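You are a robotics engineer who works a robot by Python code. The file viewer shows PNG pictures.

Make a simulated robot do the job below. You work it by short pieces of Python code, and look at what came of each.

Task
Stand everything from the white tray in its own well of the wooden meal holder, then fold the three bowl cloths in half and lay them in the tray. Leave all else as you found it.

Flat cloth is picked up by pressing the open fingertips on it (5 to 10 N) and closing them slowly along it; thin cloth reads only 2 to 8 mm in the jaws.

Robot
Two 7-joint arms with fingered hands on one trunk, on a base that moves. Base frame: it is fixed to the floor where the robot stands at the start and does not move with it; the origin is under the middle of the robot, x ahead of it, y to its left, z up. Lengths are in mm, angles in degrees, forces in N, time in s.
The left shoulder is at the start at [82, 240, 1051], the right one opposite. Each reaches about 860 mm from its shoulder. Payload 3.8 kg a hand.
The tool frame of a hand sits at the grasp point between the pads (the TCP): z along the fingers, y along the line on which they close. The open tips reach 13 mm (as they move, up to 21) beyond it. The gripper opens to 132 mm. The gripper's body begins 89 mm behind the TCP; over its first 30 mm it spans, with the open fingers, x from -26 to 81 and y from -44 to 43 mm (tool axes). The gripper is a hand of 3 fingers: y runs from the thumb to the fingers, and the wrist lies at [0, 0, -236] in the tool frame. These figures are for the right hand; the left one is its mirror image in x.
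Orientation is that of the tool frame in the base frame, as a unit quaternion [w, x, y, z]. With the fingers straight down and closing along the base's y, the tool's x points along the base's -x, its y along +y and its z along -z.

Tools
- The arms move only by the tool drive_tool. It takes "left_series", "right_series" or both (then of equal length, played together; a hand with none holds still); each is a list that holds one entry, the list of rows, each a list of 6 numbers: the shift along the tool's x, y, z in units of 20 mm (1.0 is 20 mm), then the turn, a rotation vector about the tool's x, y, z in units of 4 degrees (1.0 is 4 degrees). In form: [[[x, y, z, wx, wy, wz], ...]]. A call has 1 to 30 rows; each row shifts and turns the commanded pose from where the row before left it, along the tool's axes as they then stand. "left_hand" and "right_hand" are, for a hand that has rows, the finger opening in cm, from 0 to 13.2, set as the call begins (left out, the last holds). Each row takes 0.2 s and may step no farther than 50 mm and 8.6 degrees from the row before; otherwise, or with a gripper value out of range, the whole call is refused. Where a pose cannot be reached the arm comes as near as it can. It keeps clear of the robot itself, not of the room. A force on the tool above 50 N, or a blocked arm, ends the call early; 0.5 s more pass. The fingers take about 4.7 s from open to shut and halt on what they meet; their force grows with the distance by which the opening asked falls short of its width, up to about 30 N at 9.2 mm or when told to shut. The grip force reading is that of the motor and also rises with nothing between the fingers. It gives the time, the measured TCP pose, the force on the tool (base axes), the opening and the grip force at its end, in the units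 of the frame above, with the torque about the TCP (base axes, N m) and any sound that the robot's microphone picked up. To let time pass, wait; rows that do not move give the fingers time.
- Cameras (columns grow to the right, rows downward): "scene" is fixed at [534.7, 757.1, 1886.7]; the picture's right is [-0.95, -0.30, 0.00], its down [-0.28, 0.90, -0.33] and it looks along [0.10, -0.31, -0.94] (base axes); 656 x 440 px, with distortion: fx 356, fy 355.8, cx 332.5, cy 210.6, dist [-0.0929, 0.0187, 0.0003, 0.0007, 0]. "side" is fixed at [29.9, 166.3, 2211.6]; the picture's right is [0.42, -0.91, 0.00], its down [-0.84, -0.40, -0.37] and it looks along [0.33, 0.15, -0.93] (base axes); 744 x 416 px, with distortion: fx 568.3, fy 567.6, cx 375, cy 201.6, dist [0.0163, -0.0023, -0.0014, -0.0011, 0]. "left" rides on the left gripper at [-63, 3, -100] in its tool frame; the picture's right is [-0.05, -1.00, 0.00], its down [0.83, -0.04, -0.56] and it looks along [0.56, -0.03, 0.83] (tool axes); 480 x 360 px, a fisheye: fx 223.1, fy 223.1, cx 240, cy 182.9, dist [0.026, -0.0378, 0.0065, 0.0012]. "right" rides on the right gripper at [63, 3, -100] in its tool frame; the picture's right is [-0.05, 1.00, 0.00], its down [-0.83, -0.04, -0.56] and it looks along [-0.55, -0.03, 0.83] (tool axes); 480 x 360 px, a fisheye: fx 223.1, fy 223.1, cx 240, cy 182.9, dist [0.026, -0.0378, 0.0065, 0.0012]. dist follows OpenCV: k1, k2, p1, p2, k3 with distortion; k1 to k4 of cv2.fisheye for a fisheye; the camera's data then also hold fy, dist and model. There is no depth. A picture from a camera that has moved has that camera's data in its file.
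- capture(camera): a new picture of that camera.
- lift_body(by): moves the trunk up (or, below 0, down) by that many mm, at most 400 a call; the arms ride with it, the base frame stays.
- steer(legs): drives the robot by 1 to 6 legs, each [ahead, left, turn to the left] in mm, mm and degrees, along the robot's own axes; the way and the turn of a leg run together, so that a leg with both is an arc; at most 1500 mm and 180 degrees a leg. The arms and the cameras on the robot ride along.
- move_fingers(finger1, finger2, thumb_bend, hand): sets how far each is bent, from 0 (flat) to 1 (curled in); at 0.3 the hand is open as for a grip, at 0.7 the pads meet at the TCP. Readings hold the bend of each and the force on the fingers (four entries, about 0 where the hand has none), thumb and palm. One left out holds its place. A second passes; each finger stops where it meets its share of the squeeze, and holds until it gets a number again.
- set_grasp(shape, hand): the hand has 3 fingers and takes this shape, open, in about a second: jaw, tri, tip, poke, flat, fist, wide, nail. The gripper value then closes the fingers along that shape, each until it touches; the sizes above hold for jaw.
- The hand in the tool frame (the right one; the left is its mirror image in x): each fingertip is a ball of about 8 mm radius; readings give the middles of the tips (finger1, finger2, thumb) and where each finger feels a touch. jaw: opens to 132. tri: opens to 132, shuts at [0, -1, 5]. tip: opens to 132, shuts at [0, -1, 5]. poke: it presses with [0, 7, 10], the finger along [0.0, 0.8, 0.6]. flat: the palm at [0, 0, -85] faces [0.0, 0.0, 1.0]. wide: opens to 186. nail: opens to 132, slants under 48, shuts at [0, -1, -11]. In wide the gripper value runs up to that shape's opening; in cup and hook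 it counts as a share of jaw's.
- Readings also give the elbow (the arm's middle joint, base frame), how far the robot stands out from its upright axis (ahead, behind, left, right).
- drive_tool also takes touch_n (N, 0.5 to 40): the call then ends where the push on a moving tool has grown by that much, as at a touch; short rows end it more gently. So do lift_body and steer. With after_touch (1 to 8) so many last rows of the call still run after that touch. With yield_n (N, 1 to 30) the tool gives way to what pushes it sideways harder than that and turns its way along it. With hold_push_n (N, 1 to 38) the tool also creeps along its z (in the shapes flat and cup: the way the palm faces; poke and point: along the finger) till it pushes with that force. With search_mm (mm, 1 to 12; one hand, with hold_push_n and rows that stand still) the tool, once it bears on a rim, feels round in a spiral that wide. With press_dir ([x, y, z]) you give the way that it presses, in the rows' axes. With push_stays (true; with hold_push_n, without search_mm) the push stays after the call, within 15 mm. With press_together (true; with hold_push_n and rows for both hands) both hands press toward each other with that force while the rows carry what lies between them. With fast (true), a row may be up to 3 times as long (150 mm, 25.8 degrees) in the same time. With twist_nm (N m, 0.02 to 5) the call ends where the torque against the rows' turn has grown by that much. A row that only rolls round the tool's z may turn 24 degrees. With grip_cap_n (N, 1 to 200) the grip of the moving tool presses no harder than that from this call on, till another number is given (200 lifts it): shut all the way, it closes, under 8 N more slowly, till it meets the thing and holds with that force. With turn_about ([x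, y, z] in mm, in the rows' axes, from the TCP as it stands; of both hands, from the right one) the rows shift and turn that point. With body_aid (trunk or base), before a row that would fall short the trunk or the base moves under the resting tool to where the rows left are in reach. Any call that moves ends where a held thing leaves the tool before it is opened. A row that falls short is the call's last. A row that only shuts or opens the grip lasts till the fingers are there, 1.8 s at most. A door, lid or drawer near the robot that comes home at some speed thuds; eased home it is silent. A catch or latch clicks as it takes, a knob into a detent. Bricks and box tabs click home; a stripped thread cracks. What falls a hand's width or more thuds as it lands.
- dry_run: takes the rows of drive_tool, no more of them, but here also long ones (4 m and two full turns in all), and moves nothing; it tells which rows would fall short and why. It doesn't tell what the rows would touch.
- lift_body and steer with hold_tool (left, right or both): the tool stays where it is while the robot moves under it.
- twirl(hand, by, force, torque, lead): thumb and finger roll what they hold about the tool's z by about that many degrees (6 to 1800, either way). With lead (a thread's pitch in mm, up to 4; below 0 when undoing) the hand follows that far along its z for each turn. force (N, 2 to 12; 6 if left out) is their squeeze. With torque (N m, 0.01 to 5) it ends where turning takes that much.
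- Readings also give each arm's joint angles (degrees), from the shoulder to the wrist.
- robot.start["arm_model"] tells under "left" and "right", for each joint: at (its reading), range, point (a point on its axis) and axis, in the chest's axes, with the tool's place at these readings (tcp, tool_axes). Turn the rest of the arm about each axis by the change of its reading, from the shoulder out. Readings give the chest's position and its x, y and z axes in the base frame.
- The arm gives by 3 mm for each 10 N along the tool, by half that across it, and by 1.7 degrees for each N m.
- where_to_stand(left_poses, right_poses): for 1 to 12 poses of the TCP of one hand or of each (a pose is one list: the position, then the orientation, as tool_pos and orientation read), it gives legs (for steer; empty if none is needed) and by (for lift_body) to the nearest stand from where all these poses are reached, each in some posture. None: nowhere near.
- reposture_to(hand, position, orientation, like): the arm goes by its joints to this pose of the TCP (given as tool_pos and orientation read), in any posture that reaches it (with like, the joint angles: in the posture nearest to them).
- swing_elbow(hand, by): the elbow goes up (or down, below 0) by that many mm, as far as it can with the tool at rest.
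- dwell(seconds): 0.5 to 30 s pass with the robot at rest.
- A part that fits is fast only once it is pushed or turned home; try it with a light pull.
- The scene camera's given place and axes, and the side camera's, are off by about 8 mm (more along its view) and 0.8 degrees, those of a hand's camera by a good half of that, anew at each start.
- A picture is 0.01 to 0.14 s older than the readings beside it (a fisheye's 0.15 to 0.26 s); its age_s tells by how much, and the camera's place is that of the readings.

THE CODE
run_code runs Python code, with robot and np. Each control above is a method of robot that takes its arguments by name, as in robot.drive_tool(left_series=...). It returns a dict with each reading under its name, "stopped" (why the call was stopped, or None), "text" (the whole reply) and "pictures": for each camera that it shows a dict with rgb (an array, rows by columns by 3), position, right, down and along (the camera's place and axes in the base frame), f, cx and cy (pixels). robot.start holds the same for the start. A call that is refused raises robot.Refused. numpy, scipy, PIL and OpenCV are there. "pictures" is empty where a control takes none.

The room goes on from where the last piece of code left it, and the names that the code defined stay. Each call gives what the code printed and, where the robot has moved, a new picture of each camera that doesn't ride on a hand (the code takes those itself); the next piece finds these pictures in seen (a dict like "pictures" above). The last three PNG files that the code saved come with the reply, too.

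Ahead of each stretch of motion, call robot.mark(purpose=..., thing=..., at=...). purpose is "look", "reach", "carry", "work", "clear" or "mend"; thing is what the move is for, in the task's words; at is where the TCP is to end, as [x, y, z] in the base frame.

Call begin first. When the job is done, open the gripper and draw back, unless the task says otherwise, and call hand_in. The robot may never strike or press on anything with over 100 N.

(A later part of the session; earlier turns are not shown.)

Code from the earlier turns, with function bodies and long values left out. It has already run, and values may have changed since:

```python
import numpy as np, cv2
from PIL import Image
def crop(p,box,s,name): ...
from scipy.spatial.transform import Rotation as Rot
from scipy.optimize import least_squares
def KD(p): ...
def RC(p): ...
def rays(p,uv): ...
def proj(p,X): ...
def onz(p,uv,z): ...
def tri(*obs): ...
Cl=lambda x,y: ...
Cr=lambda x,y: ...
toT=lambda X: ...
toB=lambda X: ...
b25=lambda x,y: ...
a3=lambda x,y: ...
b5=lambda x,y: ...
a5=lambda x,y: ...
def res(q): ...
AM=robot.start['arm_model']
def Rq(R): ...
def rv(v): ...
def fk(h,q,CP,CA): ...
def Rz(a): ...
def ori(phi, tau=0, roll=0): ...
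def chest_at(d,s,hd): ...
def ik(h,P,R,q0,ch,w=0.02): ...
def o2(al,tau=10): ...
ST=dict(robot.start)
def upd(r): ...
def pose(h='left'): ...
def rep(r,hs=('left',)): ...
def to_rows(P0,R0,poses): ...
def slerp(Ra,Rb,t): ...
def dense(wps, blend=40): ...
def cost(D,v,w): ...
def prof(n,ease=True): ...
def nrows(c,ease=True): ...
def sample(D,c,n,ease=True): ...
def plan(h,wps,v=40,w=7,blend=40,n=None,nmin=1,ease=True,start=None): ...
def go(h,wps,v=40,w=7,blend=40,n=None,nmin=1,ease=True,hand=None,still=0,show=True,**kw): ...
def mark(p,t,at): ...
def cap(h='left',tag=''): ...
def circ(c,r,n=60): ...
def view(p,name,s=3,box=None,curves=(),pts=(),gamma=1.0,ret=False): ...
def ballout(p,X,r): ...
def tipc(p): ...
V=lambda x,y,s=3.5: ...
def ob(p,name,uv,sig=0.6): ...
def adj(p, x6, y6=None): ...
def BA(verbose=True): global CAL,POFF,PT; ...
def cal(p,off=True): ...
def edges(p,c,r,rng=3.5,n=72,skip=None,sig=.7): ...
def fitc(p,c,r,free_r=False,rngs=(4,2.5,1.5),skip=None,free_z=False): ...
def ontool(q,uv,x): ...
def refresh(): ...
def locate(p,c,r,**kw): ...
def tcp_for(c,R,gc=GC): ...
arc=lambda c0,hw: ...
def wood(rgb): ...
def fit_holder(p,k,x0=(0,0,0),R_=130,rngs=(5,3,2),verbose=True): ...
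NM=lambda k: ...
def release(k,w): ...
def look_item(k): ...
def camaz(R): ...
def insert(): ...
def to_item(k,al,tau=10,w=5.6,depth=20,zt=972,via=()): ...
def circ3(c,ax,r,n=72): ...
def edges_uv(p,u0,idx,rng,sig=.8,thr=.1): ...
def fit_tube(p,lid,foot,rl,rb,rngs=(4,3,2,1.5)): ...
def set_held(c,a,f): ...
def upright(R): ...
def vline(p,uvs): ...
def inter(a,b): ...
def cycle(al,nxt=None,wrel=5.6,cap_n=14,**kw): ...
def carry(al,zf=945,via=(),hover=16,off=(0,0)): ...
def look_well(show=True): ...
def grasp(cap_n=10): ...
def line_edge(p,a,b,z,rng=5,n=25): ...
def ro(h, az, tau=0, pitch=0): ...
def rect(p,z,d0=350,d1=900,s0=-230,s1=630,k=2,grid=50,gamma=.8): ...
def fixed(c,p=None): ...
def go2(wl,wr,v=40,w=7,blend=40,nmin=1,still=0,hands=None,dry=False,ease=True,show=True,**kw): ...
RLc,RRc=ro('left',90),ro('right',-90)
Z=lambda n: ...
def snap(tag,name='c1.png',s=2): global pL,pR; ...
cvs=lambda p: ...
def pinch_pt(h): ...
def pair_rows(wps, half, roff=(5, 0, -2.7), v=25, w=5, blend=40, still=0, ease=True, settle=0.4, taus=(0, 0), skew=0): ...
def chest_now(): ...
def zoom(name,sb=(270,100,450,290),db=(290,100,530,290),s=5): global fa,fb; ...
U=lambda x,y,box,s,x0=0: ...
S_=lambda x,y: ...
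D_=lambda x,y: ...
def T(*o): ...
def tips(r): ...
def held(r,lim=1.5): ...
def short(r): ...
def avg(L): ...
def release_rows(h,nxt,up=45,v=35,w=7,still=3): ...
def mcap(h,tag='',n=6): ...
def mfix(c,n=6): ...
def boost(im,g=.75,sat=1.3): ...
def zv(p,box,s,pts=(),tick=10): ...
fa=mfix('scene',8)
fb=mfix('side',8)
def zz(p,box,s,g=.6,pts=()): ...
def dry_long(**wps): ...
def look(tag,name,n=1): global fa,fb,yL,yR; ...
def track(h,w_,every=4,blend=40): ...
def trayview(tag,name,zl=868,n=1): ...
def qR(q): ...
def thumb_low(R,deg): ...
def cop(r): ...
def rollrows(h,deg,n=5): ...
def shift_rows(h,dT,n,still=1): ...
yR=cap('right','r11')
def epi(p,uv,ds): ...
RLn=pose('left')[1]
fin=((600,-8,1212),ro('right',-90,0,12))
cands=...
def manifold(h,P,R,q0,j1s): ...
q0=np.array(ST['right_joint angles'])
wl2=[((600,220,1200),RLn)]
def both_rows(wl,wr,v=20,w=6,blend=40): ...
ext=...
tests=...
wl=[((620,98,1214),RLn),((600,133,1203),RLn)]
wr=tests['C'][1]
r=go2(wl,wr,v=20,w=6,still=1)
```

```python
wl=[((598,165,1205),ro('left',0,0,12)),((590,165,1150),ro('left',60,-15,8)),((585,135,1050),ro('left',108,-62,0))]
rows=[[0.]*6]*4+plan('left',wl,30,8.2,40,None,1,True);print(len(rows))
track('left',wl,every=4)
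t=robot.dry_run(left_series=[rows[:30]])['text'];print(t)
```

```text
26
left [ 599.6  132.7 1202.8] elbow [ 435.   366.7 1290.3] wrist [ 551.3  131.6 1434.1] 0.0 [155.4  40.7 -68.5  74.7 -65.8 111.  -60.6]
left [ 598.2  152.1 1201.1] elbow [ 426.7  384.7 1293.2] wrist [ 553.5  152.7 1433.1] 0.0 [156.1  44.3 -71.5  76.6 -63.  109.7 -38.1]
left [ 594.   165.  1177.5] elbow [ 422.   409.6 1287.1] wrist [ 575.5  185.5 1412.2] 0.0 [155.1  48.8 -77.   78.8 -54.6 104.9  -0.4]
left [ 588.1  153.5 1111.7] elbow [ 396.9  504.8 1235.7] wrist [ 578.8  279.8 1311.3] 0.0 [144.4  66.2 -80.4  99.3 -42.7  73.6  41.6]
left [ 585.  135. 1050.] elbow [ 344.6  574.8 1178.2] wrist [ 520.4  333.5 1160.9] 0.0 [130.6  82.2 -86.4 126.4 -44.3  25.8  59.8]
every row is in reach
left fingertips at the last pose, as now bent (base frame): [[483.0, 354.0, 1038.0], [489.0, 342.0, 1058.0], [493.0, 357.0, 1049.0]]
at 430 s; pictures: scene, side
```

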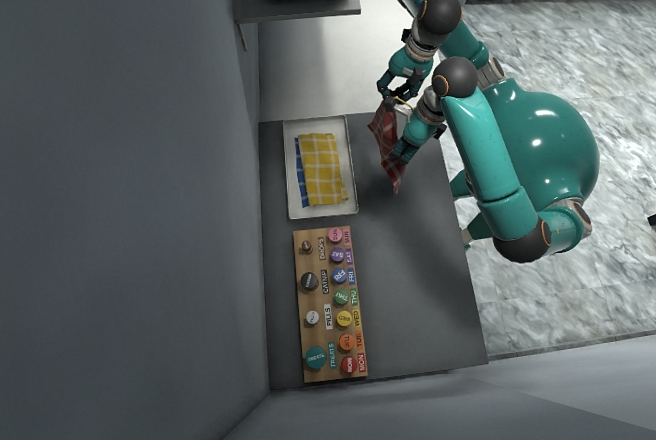

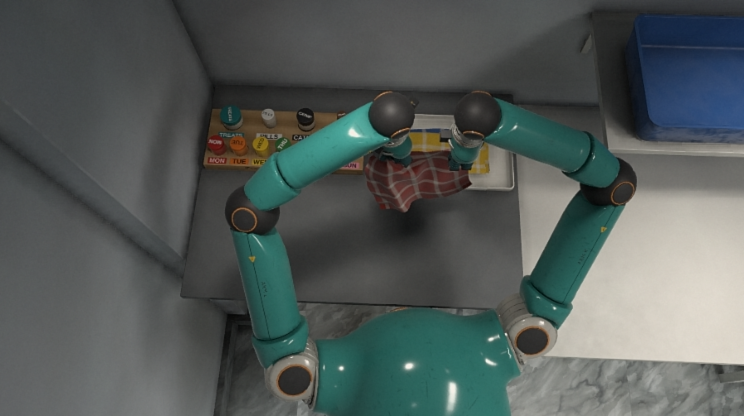

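```python
mark('clear','red bowl cloth',toT(pose('left')[0]))
r=upd(robot.drive_tool(left_series=Z(1),left_hand=3.5,grip_cap_n=200));short(r);tips(r)
yL=mcap('left','r85',1);Image.fromarray(zv(yL,(0,0,480,360),2,tick=20)).save('c85.png')
```

```text
t 431.4 None [('left', array([ 599.8,  132.8, 1202.7]), 34.6, 0.0, array([ 0.5, -0.1, -0.2])), ('right', array([ 600.7,   -7. , 1212.1]), 0.0, 11.1, array([ 0.1,  0.2, -0.3]))]
   left 34.6 0.0 [[-11.3, 24.6, 5.2], [11.9, 24.7, 6.2], [-0.4, -26.8, 3.8]] [0.6, 0.59, 0.59]
   right 0.0 11.1 [[12.1, 2.0, 6.2], [-12.1, 3.7, 6.2], [-0.3, -8.4, 5.2]] [0.72, 0.71, 0.7]
at 433 s; pictures: scene, side, c85.png
```

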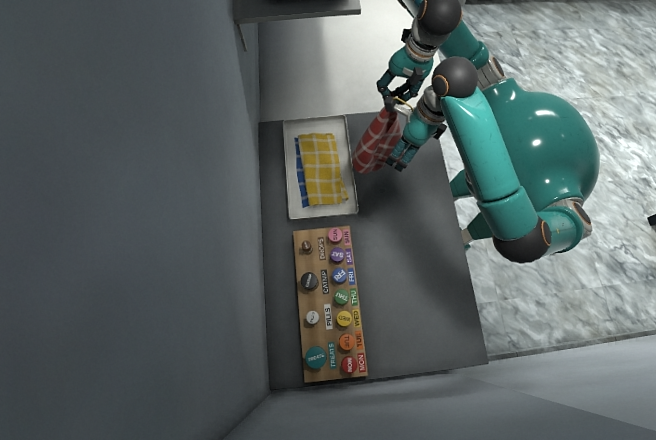

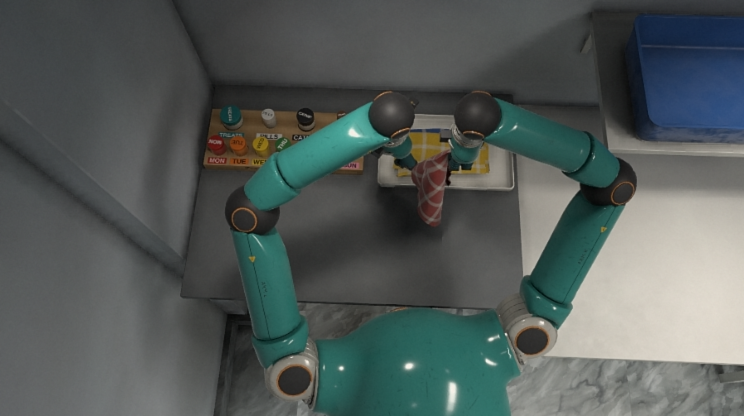

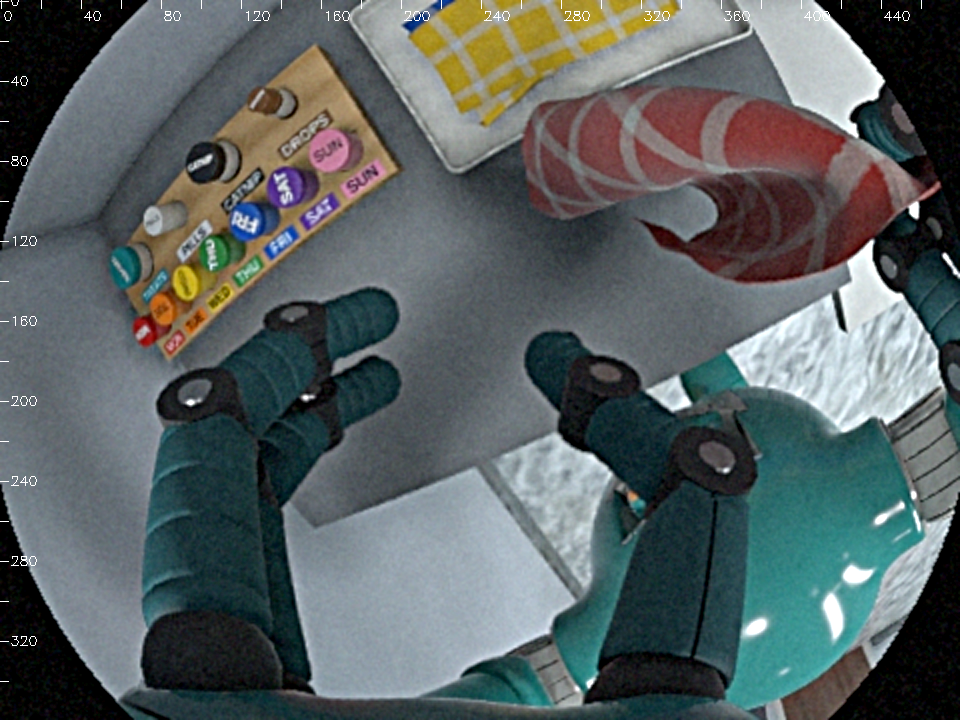

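```python
wl=[((594,155,1165),ro('left',35,-8,9)),((585,140,1050),ro('left',108,-62,0))]
mark('mend','red bowl cloth',(585,140,1050))
r=go('left',wl,v=30,w=8.2,still=1);tips(r)
look('r86','c86.png',1)
pL=cal(yL,False);pR=cal(yR,False)
a=zz(yL,(150,20,310,300),3.5)
b=zz(yR,(160,20,330,300),3.5)
c=zz(fb,(400,145,480,235),5.5)[:490,:440];d=zz(fa,(340,95,420,185),5.5)[:490,:440]
Image.fromarray(np.hstack([a[:980],b[:980],np.vstack([c,d])])).save('c86b.png')
```

```text
t 438.3 stopped: None chest [159.7, 141.2, 1060.6] {}
  left T [ 584.8  139.8 1050.1] z-axis [ 27.1 -84.2 -46.6] camaz 108.0 F [-0.   0.7 -0.3] w 34.9 gf 0.0 [0.0, 0.0, 0.1, 0.0, 0.0, 0.1] 
    elbow [ 342.3  577.8 1172.9] q [128.5, 82.9, -84.3, 126.3, -43.9, 26.7, 58.9]
   left 34.9 0.0 [[-11.3, 24.6, 5.2], [12.5, 26.1, 6.5], [-0.4, -26.8, 3.8]] [0.6, 0.59, 0.59]
   right 0.0 11.1 [[12.1, 2.0, 6.2], [-12.1, 3.7, 6.2], [-0.3, -8.4, 5.2]] [0.72, 0.71, 0.7]
at 440 s; pictures: scene, side, c86.png, c86b.png
```

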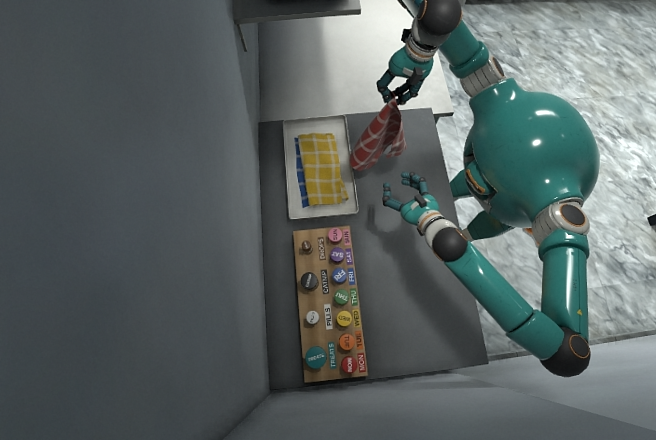

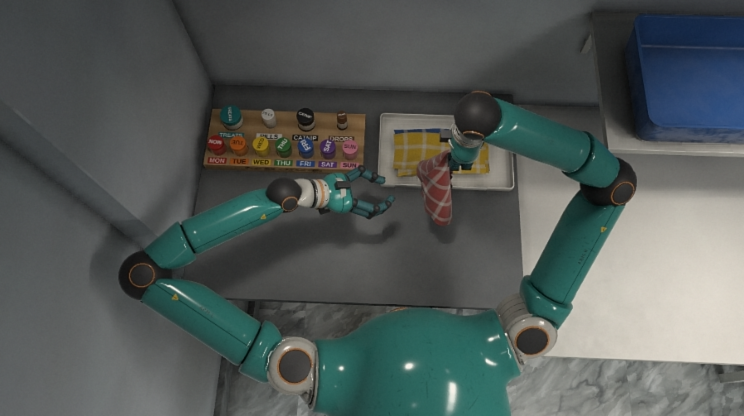

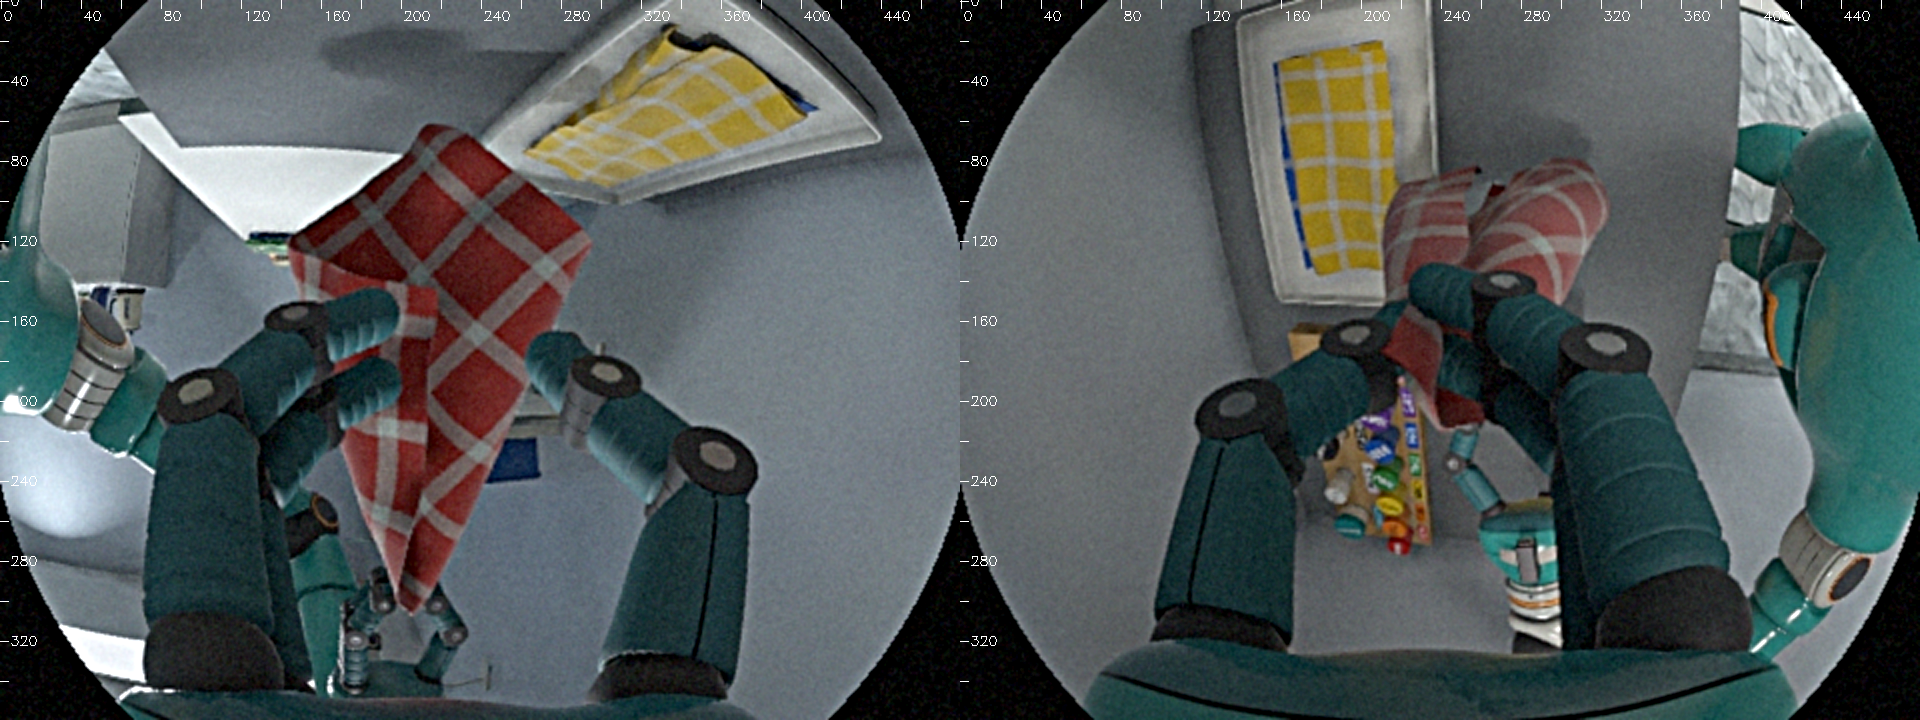

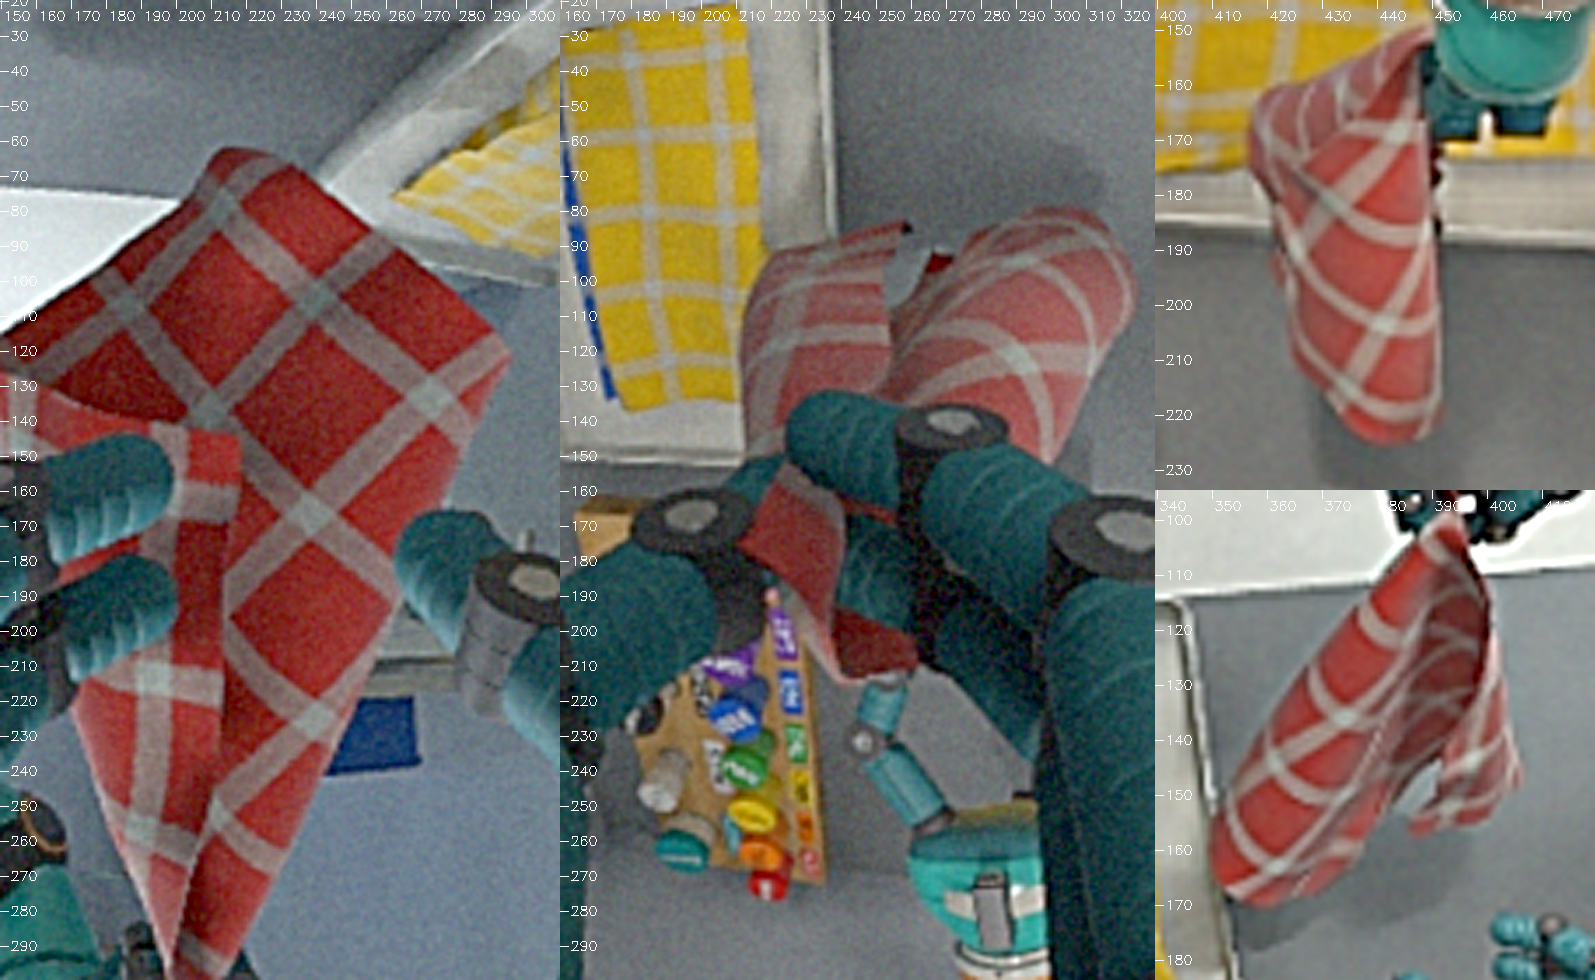

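```python
for nm,o in {'A':((pL,(218,144)),(fa,(386,157.5))),'s1':((pL,(196,141)),(fa,(392,157))),'s2':((pL,(163,132)),(fa,(402,153))),'Bp':((pR,(260,85)),(fb,(450.5,178)))}.items():
    X,e=tri(*o);print(nm,toT(X),round(e,1))
Image.fromarray(np.hstack([zz(fa,(370,125,415,170),16),zz(yL,(135,105,235,205),7.2)])).save('c87.png')
```

```text
A [ 594.7   57.5 1027.1] 1.8
s1 [ 576.4   56.  1024.9] 0.6
s2 [ 546.2   42.8 1017.2] 2.0
Bp [ 620.2  -20.3 1024.7] 7.3
at 440 s; pictures: c87.png
```

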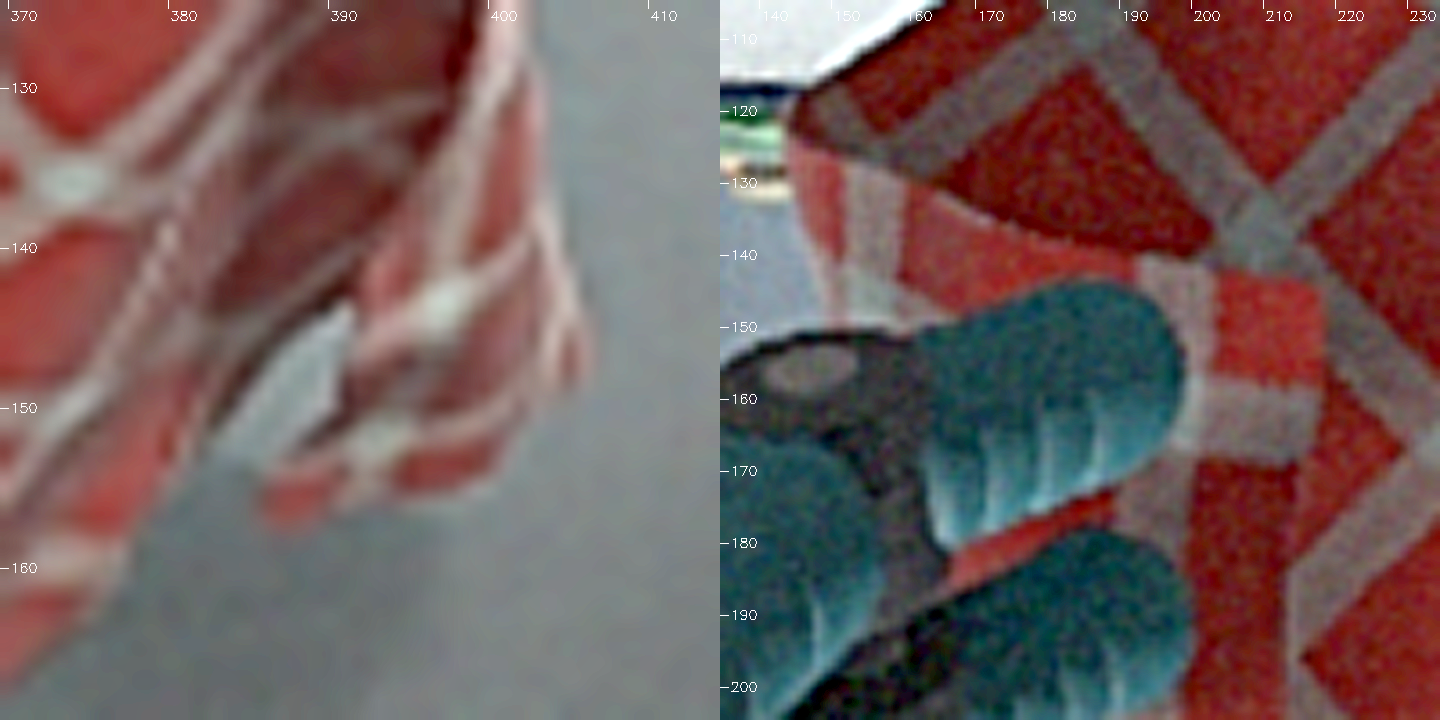

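```python
for Pq,az in(((640,15,1212),-38),((650,20,1215),-35)):
    track('right',[(Pq,ro('right',az,0,12))],every=9)
for Pq,az in(((575,35,1040),100),((588,42,1040),100),((588,42,1040),95),((588,42,1040),105)):
    track('left',[(Pq,ro('left',az,-62,0))],every=9)
```

```text
right [ 600.8   -7.1 1212.2] elbow [ 496.6 -264.3 1303. ] wrist [ 552.4   -6.2 1443.5] 0.0 [ 165.    67.4  -83.4   93.   124.1 -112.  -102.7]
right [ 640.   15. 1212.] elbow [ 513.8 -235.4 1299.1] wrist [ 590.8   15.2 1443.2] 0.0 [ 161.2   62.2  -82.6   84.4  119.1 -112.  -159.4]
right [ 600.8   -7.1 1212.2] elbow [ 496.6 -264.3 1303. ] wrist [ 552.4   -6.2 1443.5] 0.0 [ 165.    67.4  -83.4   93.   124.1 -112.  -102.7]
right [ 650.   20. 1215.] elbow [ 515.4 -226.8 1300.7] wrist [ 600.8   20.2 1446.2] 0.0 [ 161.2   60.6  -83.4   81.3  118.3 -112.  -164.3]
left [ 584.8  139.8 1050.1] elbow [ 341.9  578.3 1172.8] wrist [ 520.7  338.9 1160.1] 0.0 [128.5  82.9 -84.3 126.3 -43.9  26.8  58.9]
left [ 575.   35. 1040.] elbow [ 419.4  511.9 1191.2] wrist [ 538.7  240.5 1150.9] 0.0 [134.3  64.8 -88.8 122.  -48.9  19.9  65.3]
left [ 584.8  139.8 1050.1] elbow [ 341.9  578.3 1172.8] wrist [ 520.7  338.9 1160.1] 0.0 [128.5  82.9 -84.3 126.3 -43.9  26.8  58.9]
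left [ 588.   42. 1040.] elbow [ 421.4  515.1 1181.5] wrist [ 551.7  247.5 1150.9] 0.0 [131.7  64.9 -86.6 119.5 -47.   22.6  61.9]
left [ 584.8  139.8 1050.1] elbow [ 341.9  578.3 1172.8] wrist [ 520.7  338.9 1160.1] 0.0 [128.5  82.9 -84.3 126.3 -43.9  26.8  58.9]
left [ 588.   42. 1040.] elbow [ 430.7  514.6 1161.5] wrist [ 569.7  249.9 1150.9] 0.0 [126.6  63.4 -80.9 115.5 -41.8  29.4  53. ]
left [ 584.8  139.8 1050.1] elbow [ 341.9  578.3 1172.8] wrist [ 520.7  338.9 1160.1] 0.0 [128.5  82.9 -84.3 126.3 -43.9  26.8  58.9]
left [ 588.   42. 1040.] elbow [ 410.3  509.3 1210.9] wrist [ 533.9  243.6 1150.9] 0.0 [139.8  65.5 -95.6 123.2 -53.2  14.9  72.6]
at 440 s; pictures: none, as the robot has not moved
```

```python
wr=[((620,10,1212),ro('right',-35,0,12))]
wl=[((574,114,1074),ro('left',93,-62,0))]
mark('mend','red bowl cloth',(574,114,1074))
r=go2(wl,wr,v=15,w=6.5,still=2,left_hand=4.5);tips(r)
look('r88','c88.png',1)
pL=cal(yL,False);pR=cal(yR,False)
a=zz(yL,(150,20,310,300),3.5)
b=zz(yR,(160,20,330,300),3.5)
c=zz(fb,(390,145,470,235),5.5)[:490,:440];d=zz(fa,(340,95,420,185),5.5)[:490,:440]
Image.fromarray(np.hstack([a[:980],b[:980],np.vstack([c,d])])).save('c88b.png')
```

```text
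t 442.4 stopped: None chest [159.7, 141.2, 1060.9] {}
  left T [ 574.8  113.8 1073.8] z-axis [  4.6 -88.1 -47. ] camaz 92.7 F [-0.   0.7 -0.5] w 44.5 gf 0.1 [0.0, 0.0, 0.1, 0.2, 0.0, 0.0] 
    elbow [ 382.8  558.6 1158. ] q [123.2, 74.6, -73.9, 115.5, -31.7, 42.2, 43.2]
  right T [ 619.7    9.9 1211.9] z-axis [ 20.5   0.4 -97.9] camaz -35.6 F [-0.1  0.2 -0.3] w 0.0 gf 11.5 [0.0, 0.0, 0.0, 0.2, 0.0, 0.1] 
    elbow [ 520.8 -241.8 1289.1] q [157.6, 63.4, -74.5, 88.5, 118.8, -115.3, -157.2]
   left 44.5 0.1 [[-12.5, 29.9, 5.0], [12.4, 29.7, 5.6], [-0.2, -31.6, 4.1]] [0.57, 0.56, 0.56]
   right 0.0 11.5 [[12.7, 1.0, 5.6], [-12.1, 3.7, 6.2], [0.3, -7.7, 5.5]] [0.72, 0.71, 0.7]
at 446 s; pictures: scene, side, c88.png, c88b.png
```

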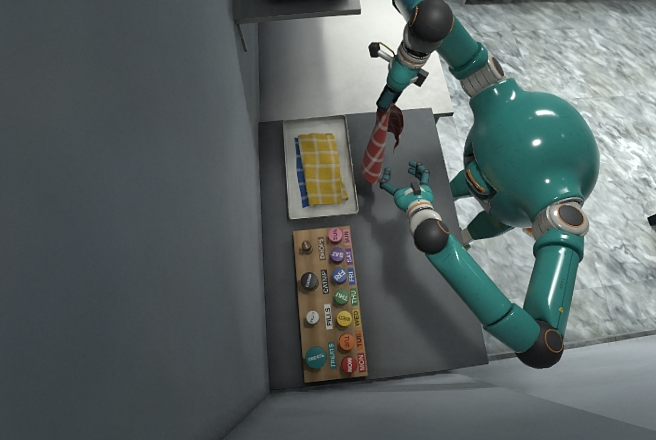

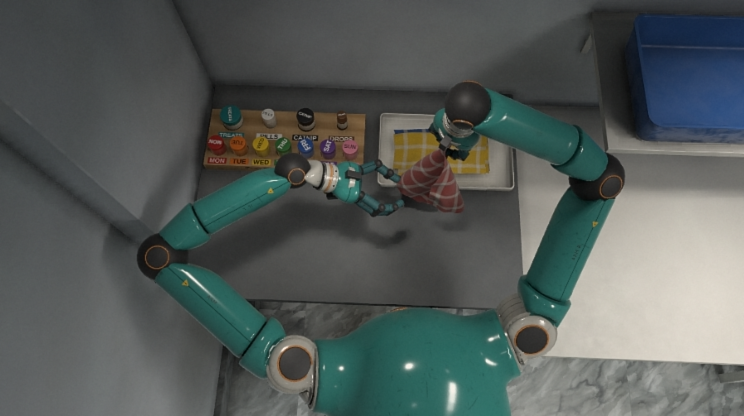

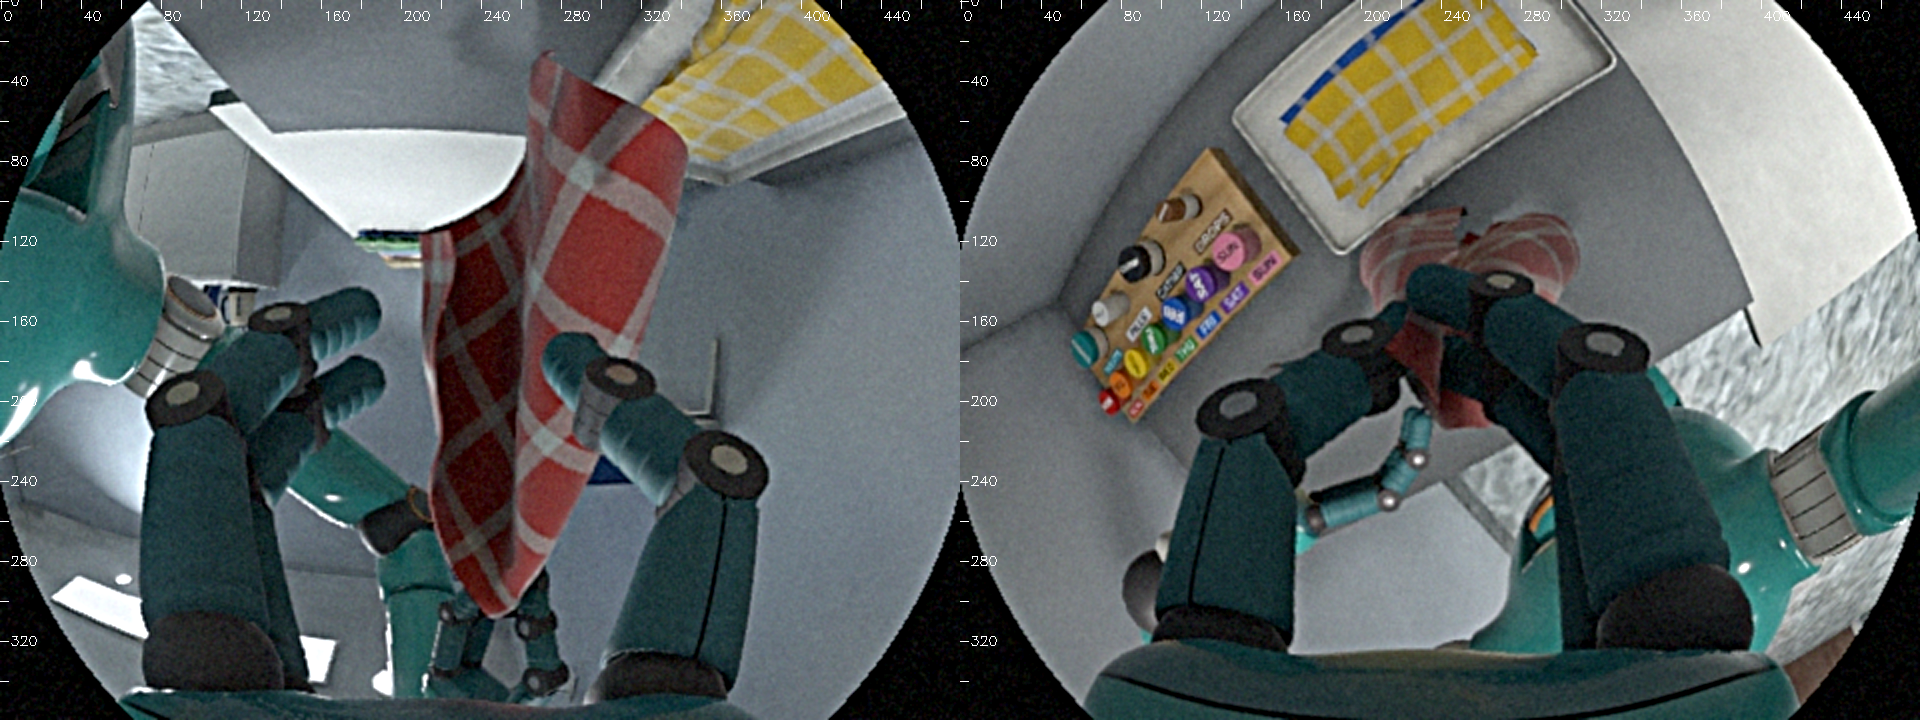

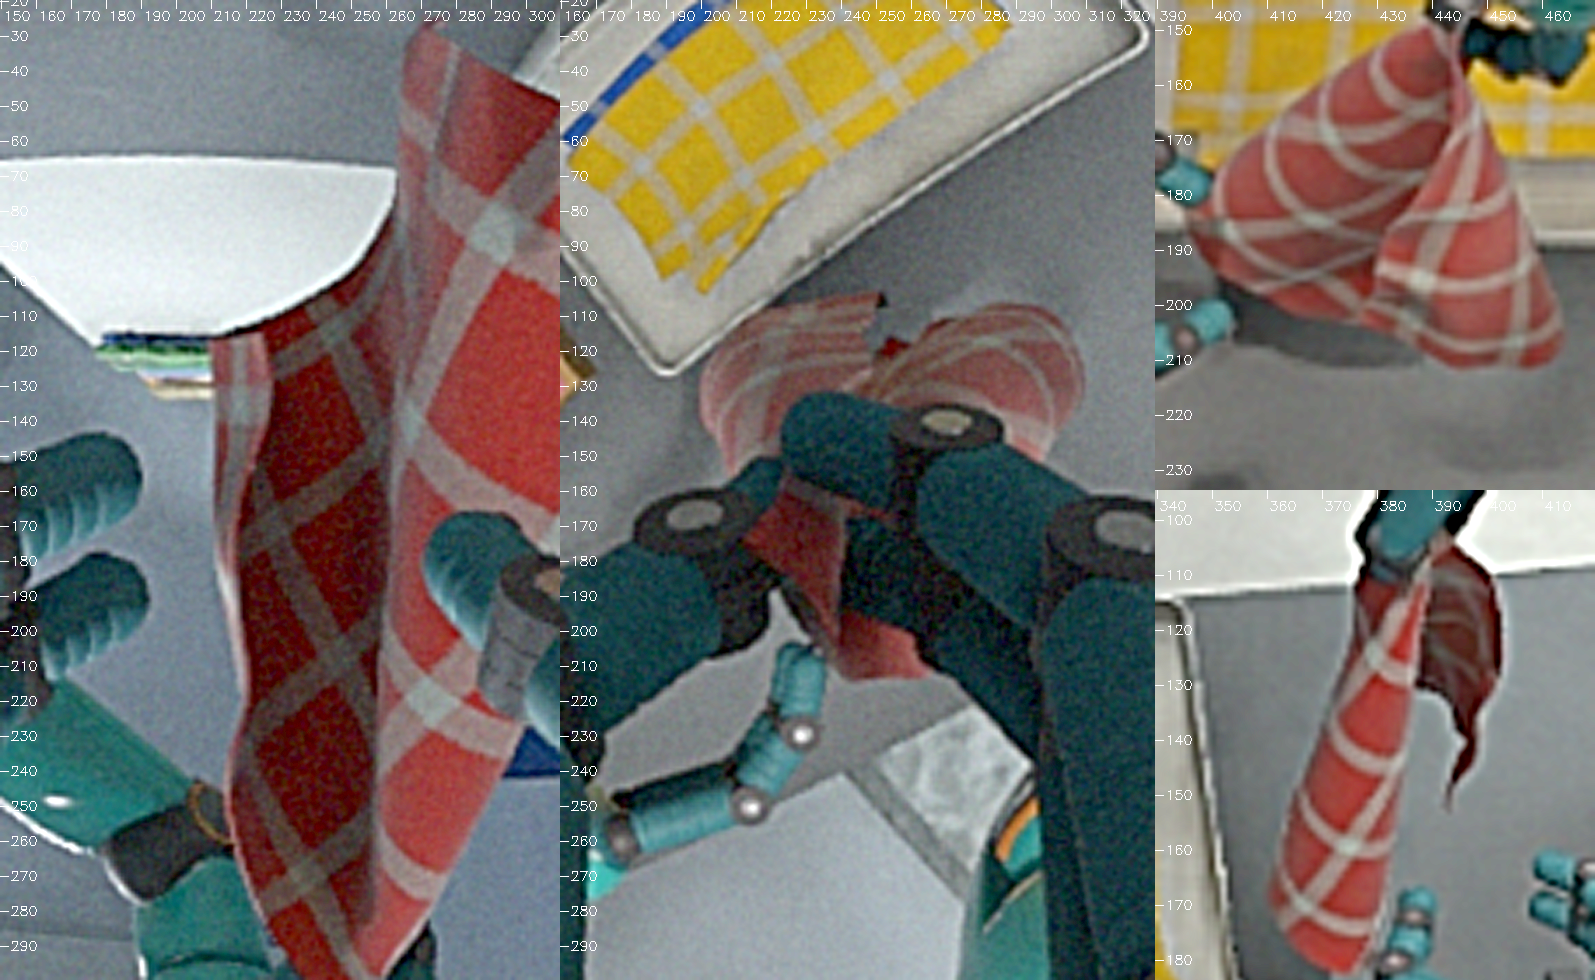

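```python
Pl,Rl=pose('left')
for nm,o in {'A sc+side':((fb,(425.5,200)),(fa,(393,152.5))),'A L+sc a':((pL,(225,118)),(fa,(393,152.5))),'A L+sc b':((pL,(227,129)),(fa,(393,152.5))),'edge1':((pL,(219,165)),(fa,(396,139))),'lobe':((pL,(342,80)),(fa,(366,180)))}.items():
    X,e=tri(*o);print(nm,toT(X),round(e,1),'tool',(Rl.T@(X-Pl)).round(1),proj(pL,X).round())
t=np.array(ST['left_fingertips']);print('tips in scene',proj(fa,Pl+t@Rl.T).round(1),'side',proj(fb,Pl+t@Rl.T).round(1))
Image.fromarray(np.hstack([zz(yL,(195,100,255,200),9),zz(fa,(370,115,420,190),12),zz(fb,(385,165,460,220),8)[:1].repeat(900,0)[:, :1]])).save('c89.png')
Image.fromarray(zz(fb,(385,165,465,220),12)).save('c89b.png')
```

```text
A sc+side [ 569.9   41.7 1022.7] 0.5 tool [-11.4   8.6  87.4] [[226. 113.]]
A L+sc a [ 570.5   43.5 1027.5] 0.8 tool [-8.   7.9 83.5] [[226. 118.]]
A L+sc b [ 572.8   48.6 1037.4] 1.1 tool [-1.5  5.4 74.4] [[228. 129.]]
edge1 [ 566.4   25.2 1067.5] 0.2 tool [35.9 12.9 80.7] [[219. 165.]]
lobe [ 649.   103.2 1002.7] 5.2 tool [-56.1 -73.4  46.2] [[349.  77.]]
tips in scene [[409.5 169.3]
 [410.  161.3]
 [386.6 168.9]] side [[394.4 203. ]
 [400.4 199.2]
 [396.1 175.4]]
at 446 s; pictures: c89.png, c89b.png
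```

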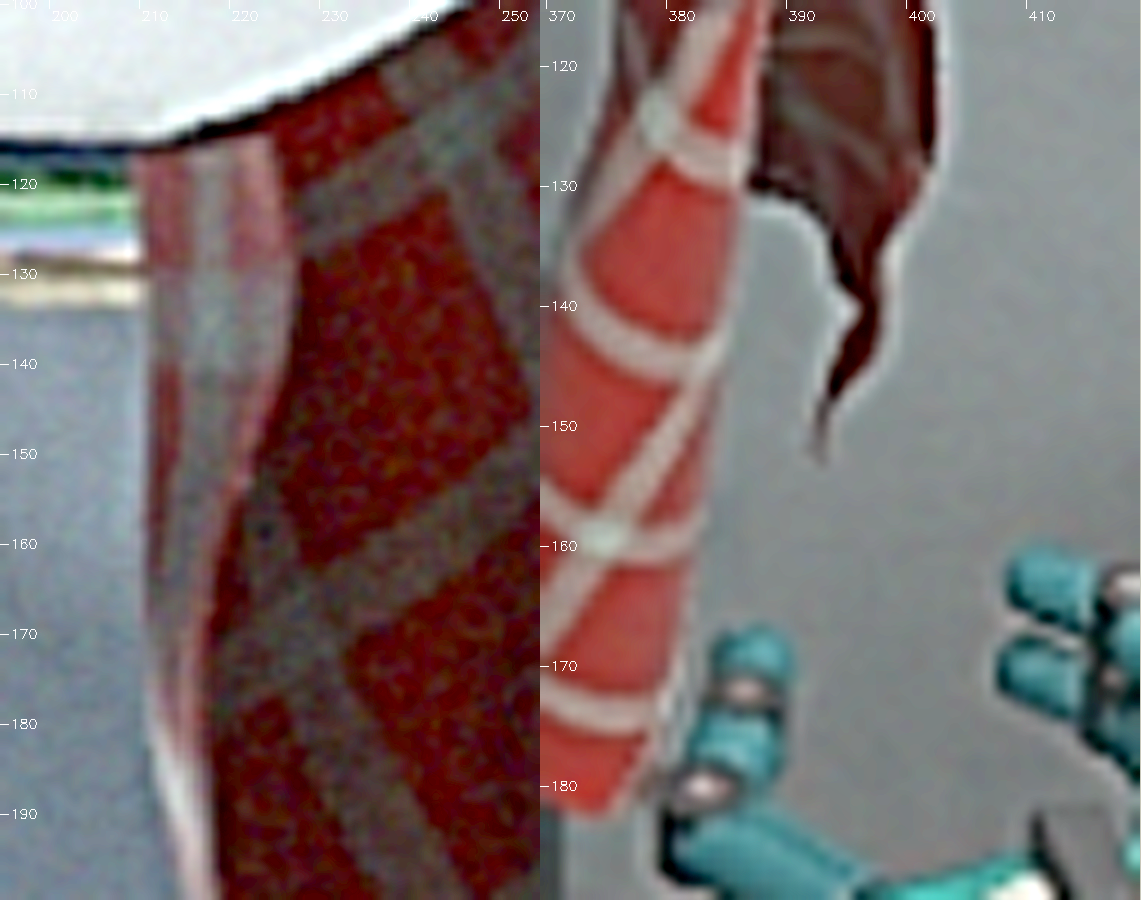

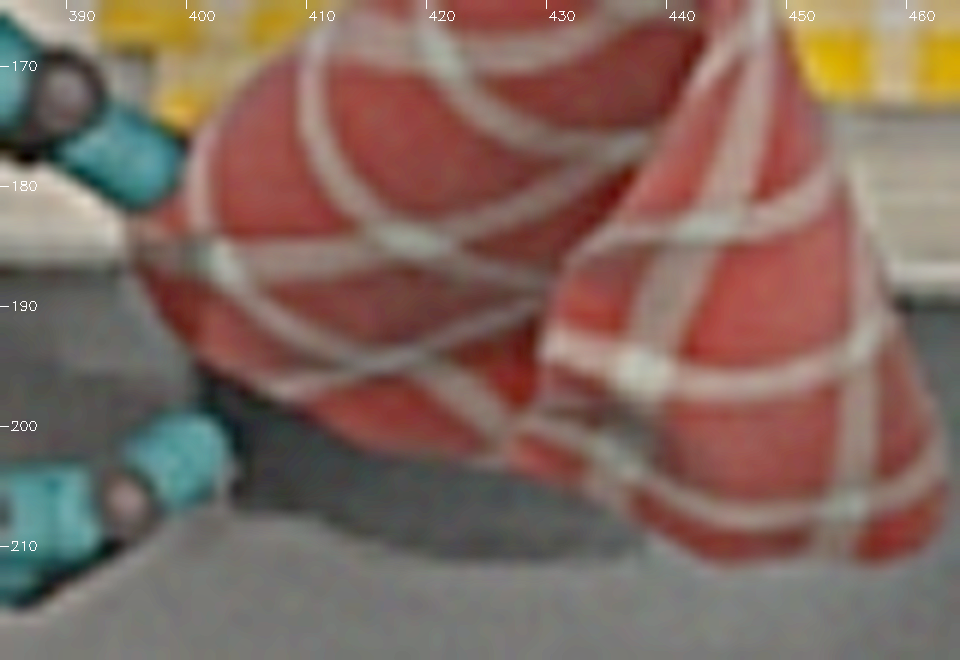

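```python
Rn=ro('left',108,-62,0)
fin=toT(Pl+Rl@np.array([11,14,99.5]));w1=fin-45*toT(Rl[:,2])+np.array([-3,0,0])
print(w1,fin)
mark('mend','red bowl cloth',fin)
r=go('left',[(w1,Rn),(fin,Rn)],v=15,w=4,blend=15,still=1,hand=3.4);tips(r)
yL=mcap('left','r90',1);fa=mfix('scene',1);fb=mfix('side',1)
pL=cal(yL,False)
Image.fromarray(np.hstack([zz(yL,(160,90,310,270),5),zz(fa,(360,105,435,195),10)])).save('c90.png')
Image.fromarray(zz(fb,(385,150,475,220),10)).save('c90b.png')
```

```text
[ 560.6   59.9 1057.8] [ 565.6   20.2 1036.7]
t 448.4 stopped: None chest [159.7, 141.2, 1060.9] {}
  left T [ 565.8   20.5 1036.6] z-axis [ 27.3 -84.1 -46.8] camaz 108.2 F [-0.   0.7 -0.7] w 34.2 gf 0.1 [0.0, 0.0, 0.0, 0.1, 0.0, 0.0] 
    elbow [ 394.5  465.6 1279. ] q [158.1, 59.6, -114.8, 128.6, -61.0, -0.7, 89.4]
   left 34.2 0.1 [[-12.0, 24.9, 5.0], [12.0, 25.1, 4.6], [0.4, -25.6, 3.5]] [0.6, 0.6, 0.59]
   right 0.0 11.1 [[12.7, 1.0, 5.6], [-11.7, 5.0, 5.4], [0.3, -7.7, 5.5]] [0.72, 0.71, 0.7]
at 448 s; pictures: scene, side, c90.png, c90b.png
```

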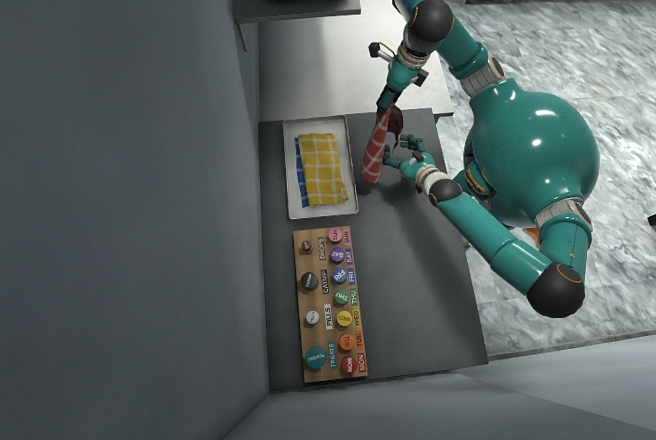

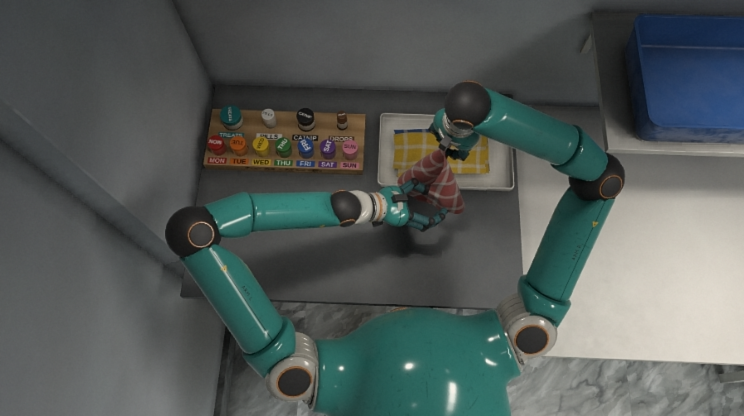

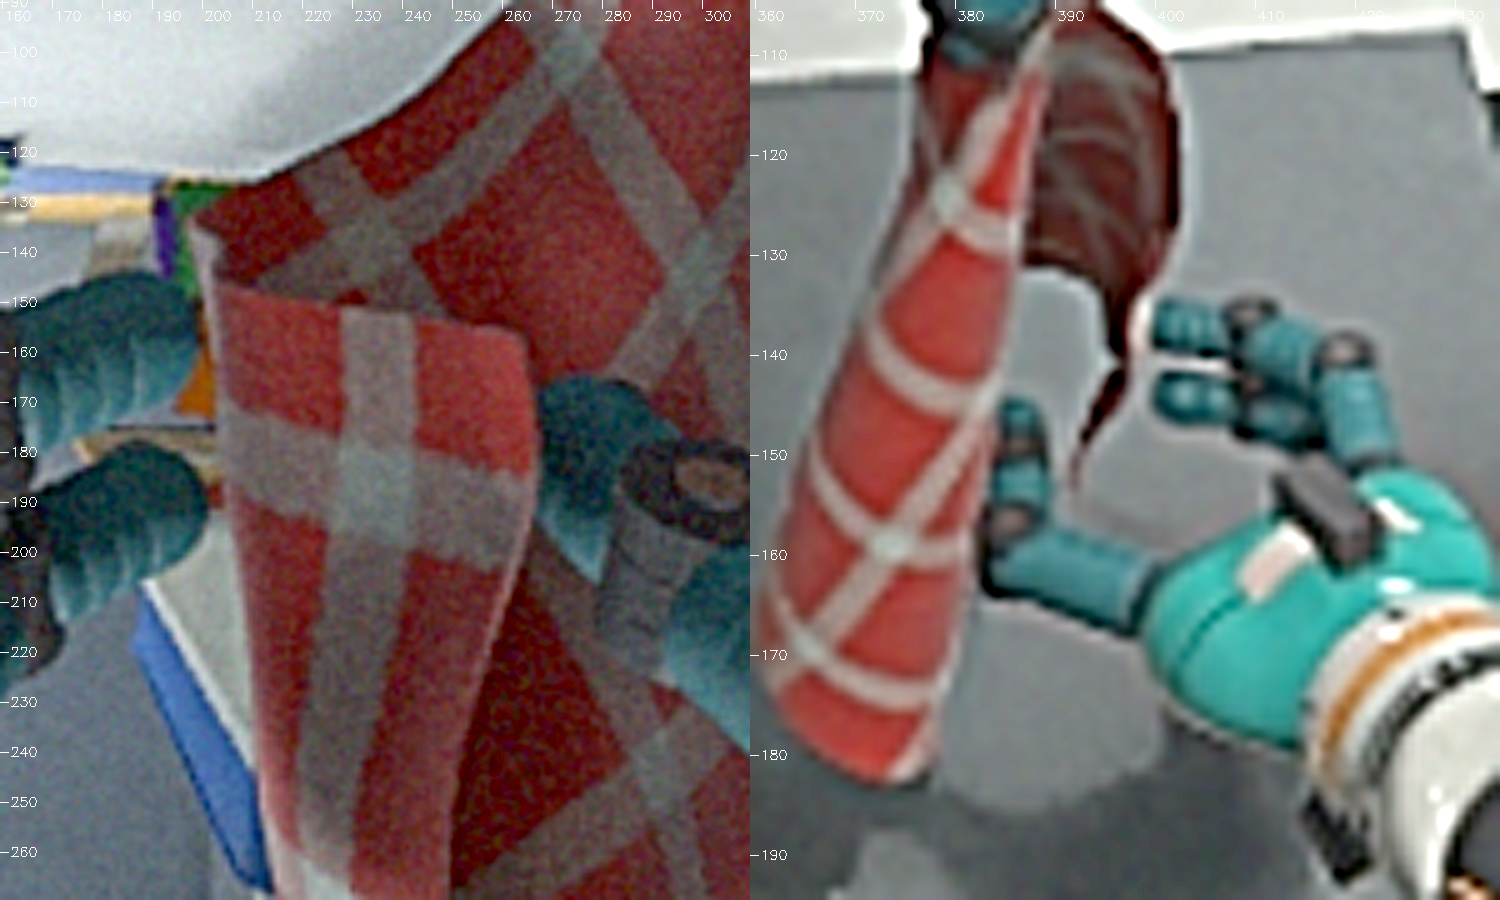

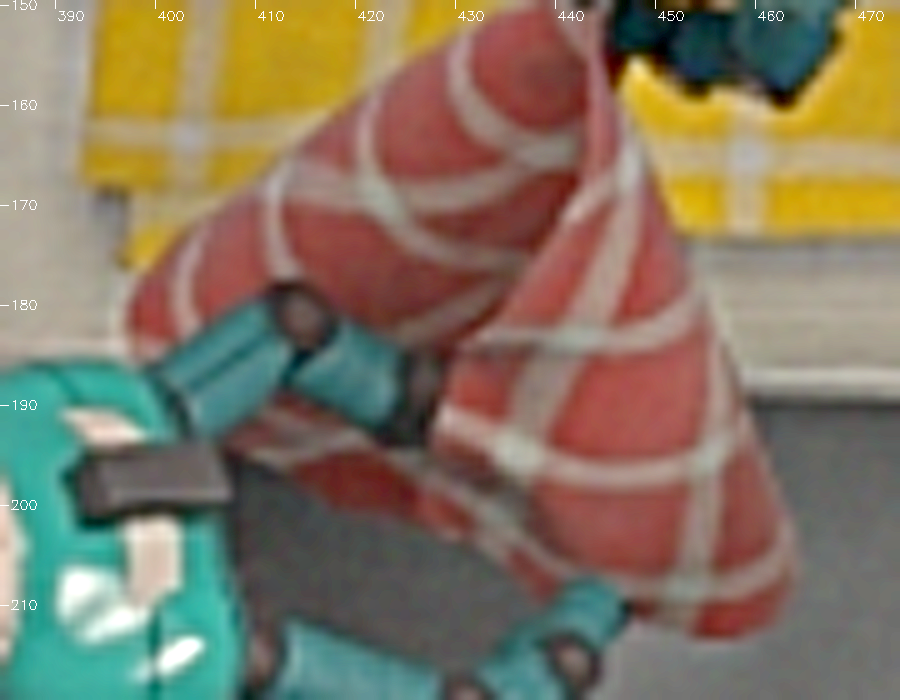

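```python
Pl,Rl=pose('left')
X,e=tri((pL,(264,156)),(fa,(391.7,153.7)));print(toT(X),e,(Rl.T@(X-Pl)).round(1))
def inplane(p,uv,z,P,R):
    d=R.T@rays(p,uv)[0];o=R.T@(p['position']-P);return (o+d*(z-o[2])/d[2]).round(1)
for z in(-10,-5,0,5):print(z,inplane(pL,(235,187),z,Pl,Rl),inplane(pL,(235,152),z,Pl,Rl),inplane(pL,(215,149),z,Pl,Rl),inplane(pL,(264,156),z-15,Pl,Rl))
t=np.array(ST['left_fingertips']);print(proj(pL,Pl+t@Rl.T).round())
```

```text
[ 572.9   43.7 1023.2] 1.8262399286173479 [-21.1 -13.9 -11.3]
-10 [ -2.6  -0.5 -10. ] [-20.9   0.2 -10. ] [-22.    8.8 -10. ] [-27.  -10.2 -25. ]
-5 [ 0.8 -0.6 -5. ] [-18.5   0.2  -5. ] [-19.7   9.3  -5. ] [-24.5 -11.  -20. ]
0 [ 4.2 -0.7  0. ] [-16.1   0.1   0. ] [-17.3   9.8   0. ] [-22.1 -11.8 -15. ]
5 [ 7.7 -0.7  5. ] [-13.7   0.1   5. ] [-15.   10.2   5. ] [-19.6 -12.5 -10. ]
[[187. 154.]
 [189. 192.]
 [281. 179.]]
at 448 s; pictures: none, as the robot has not moved
```

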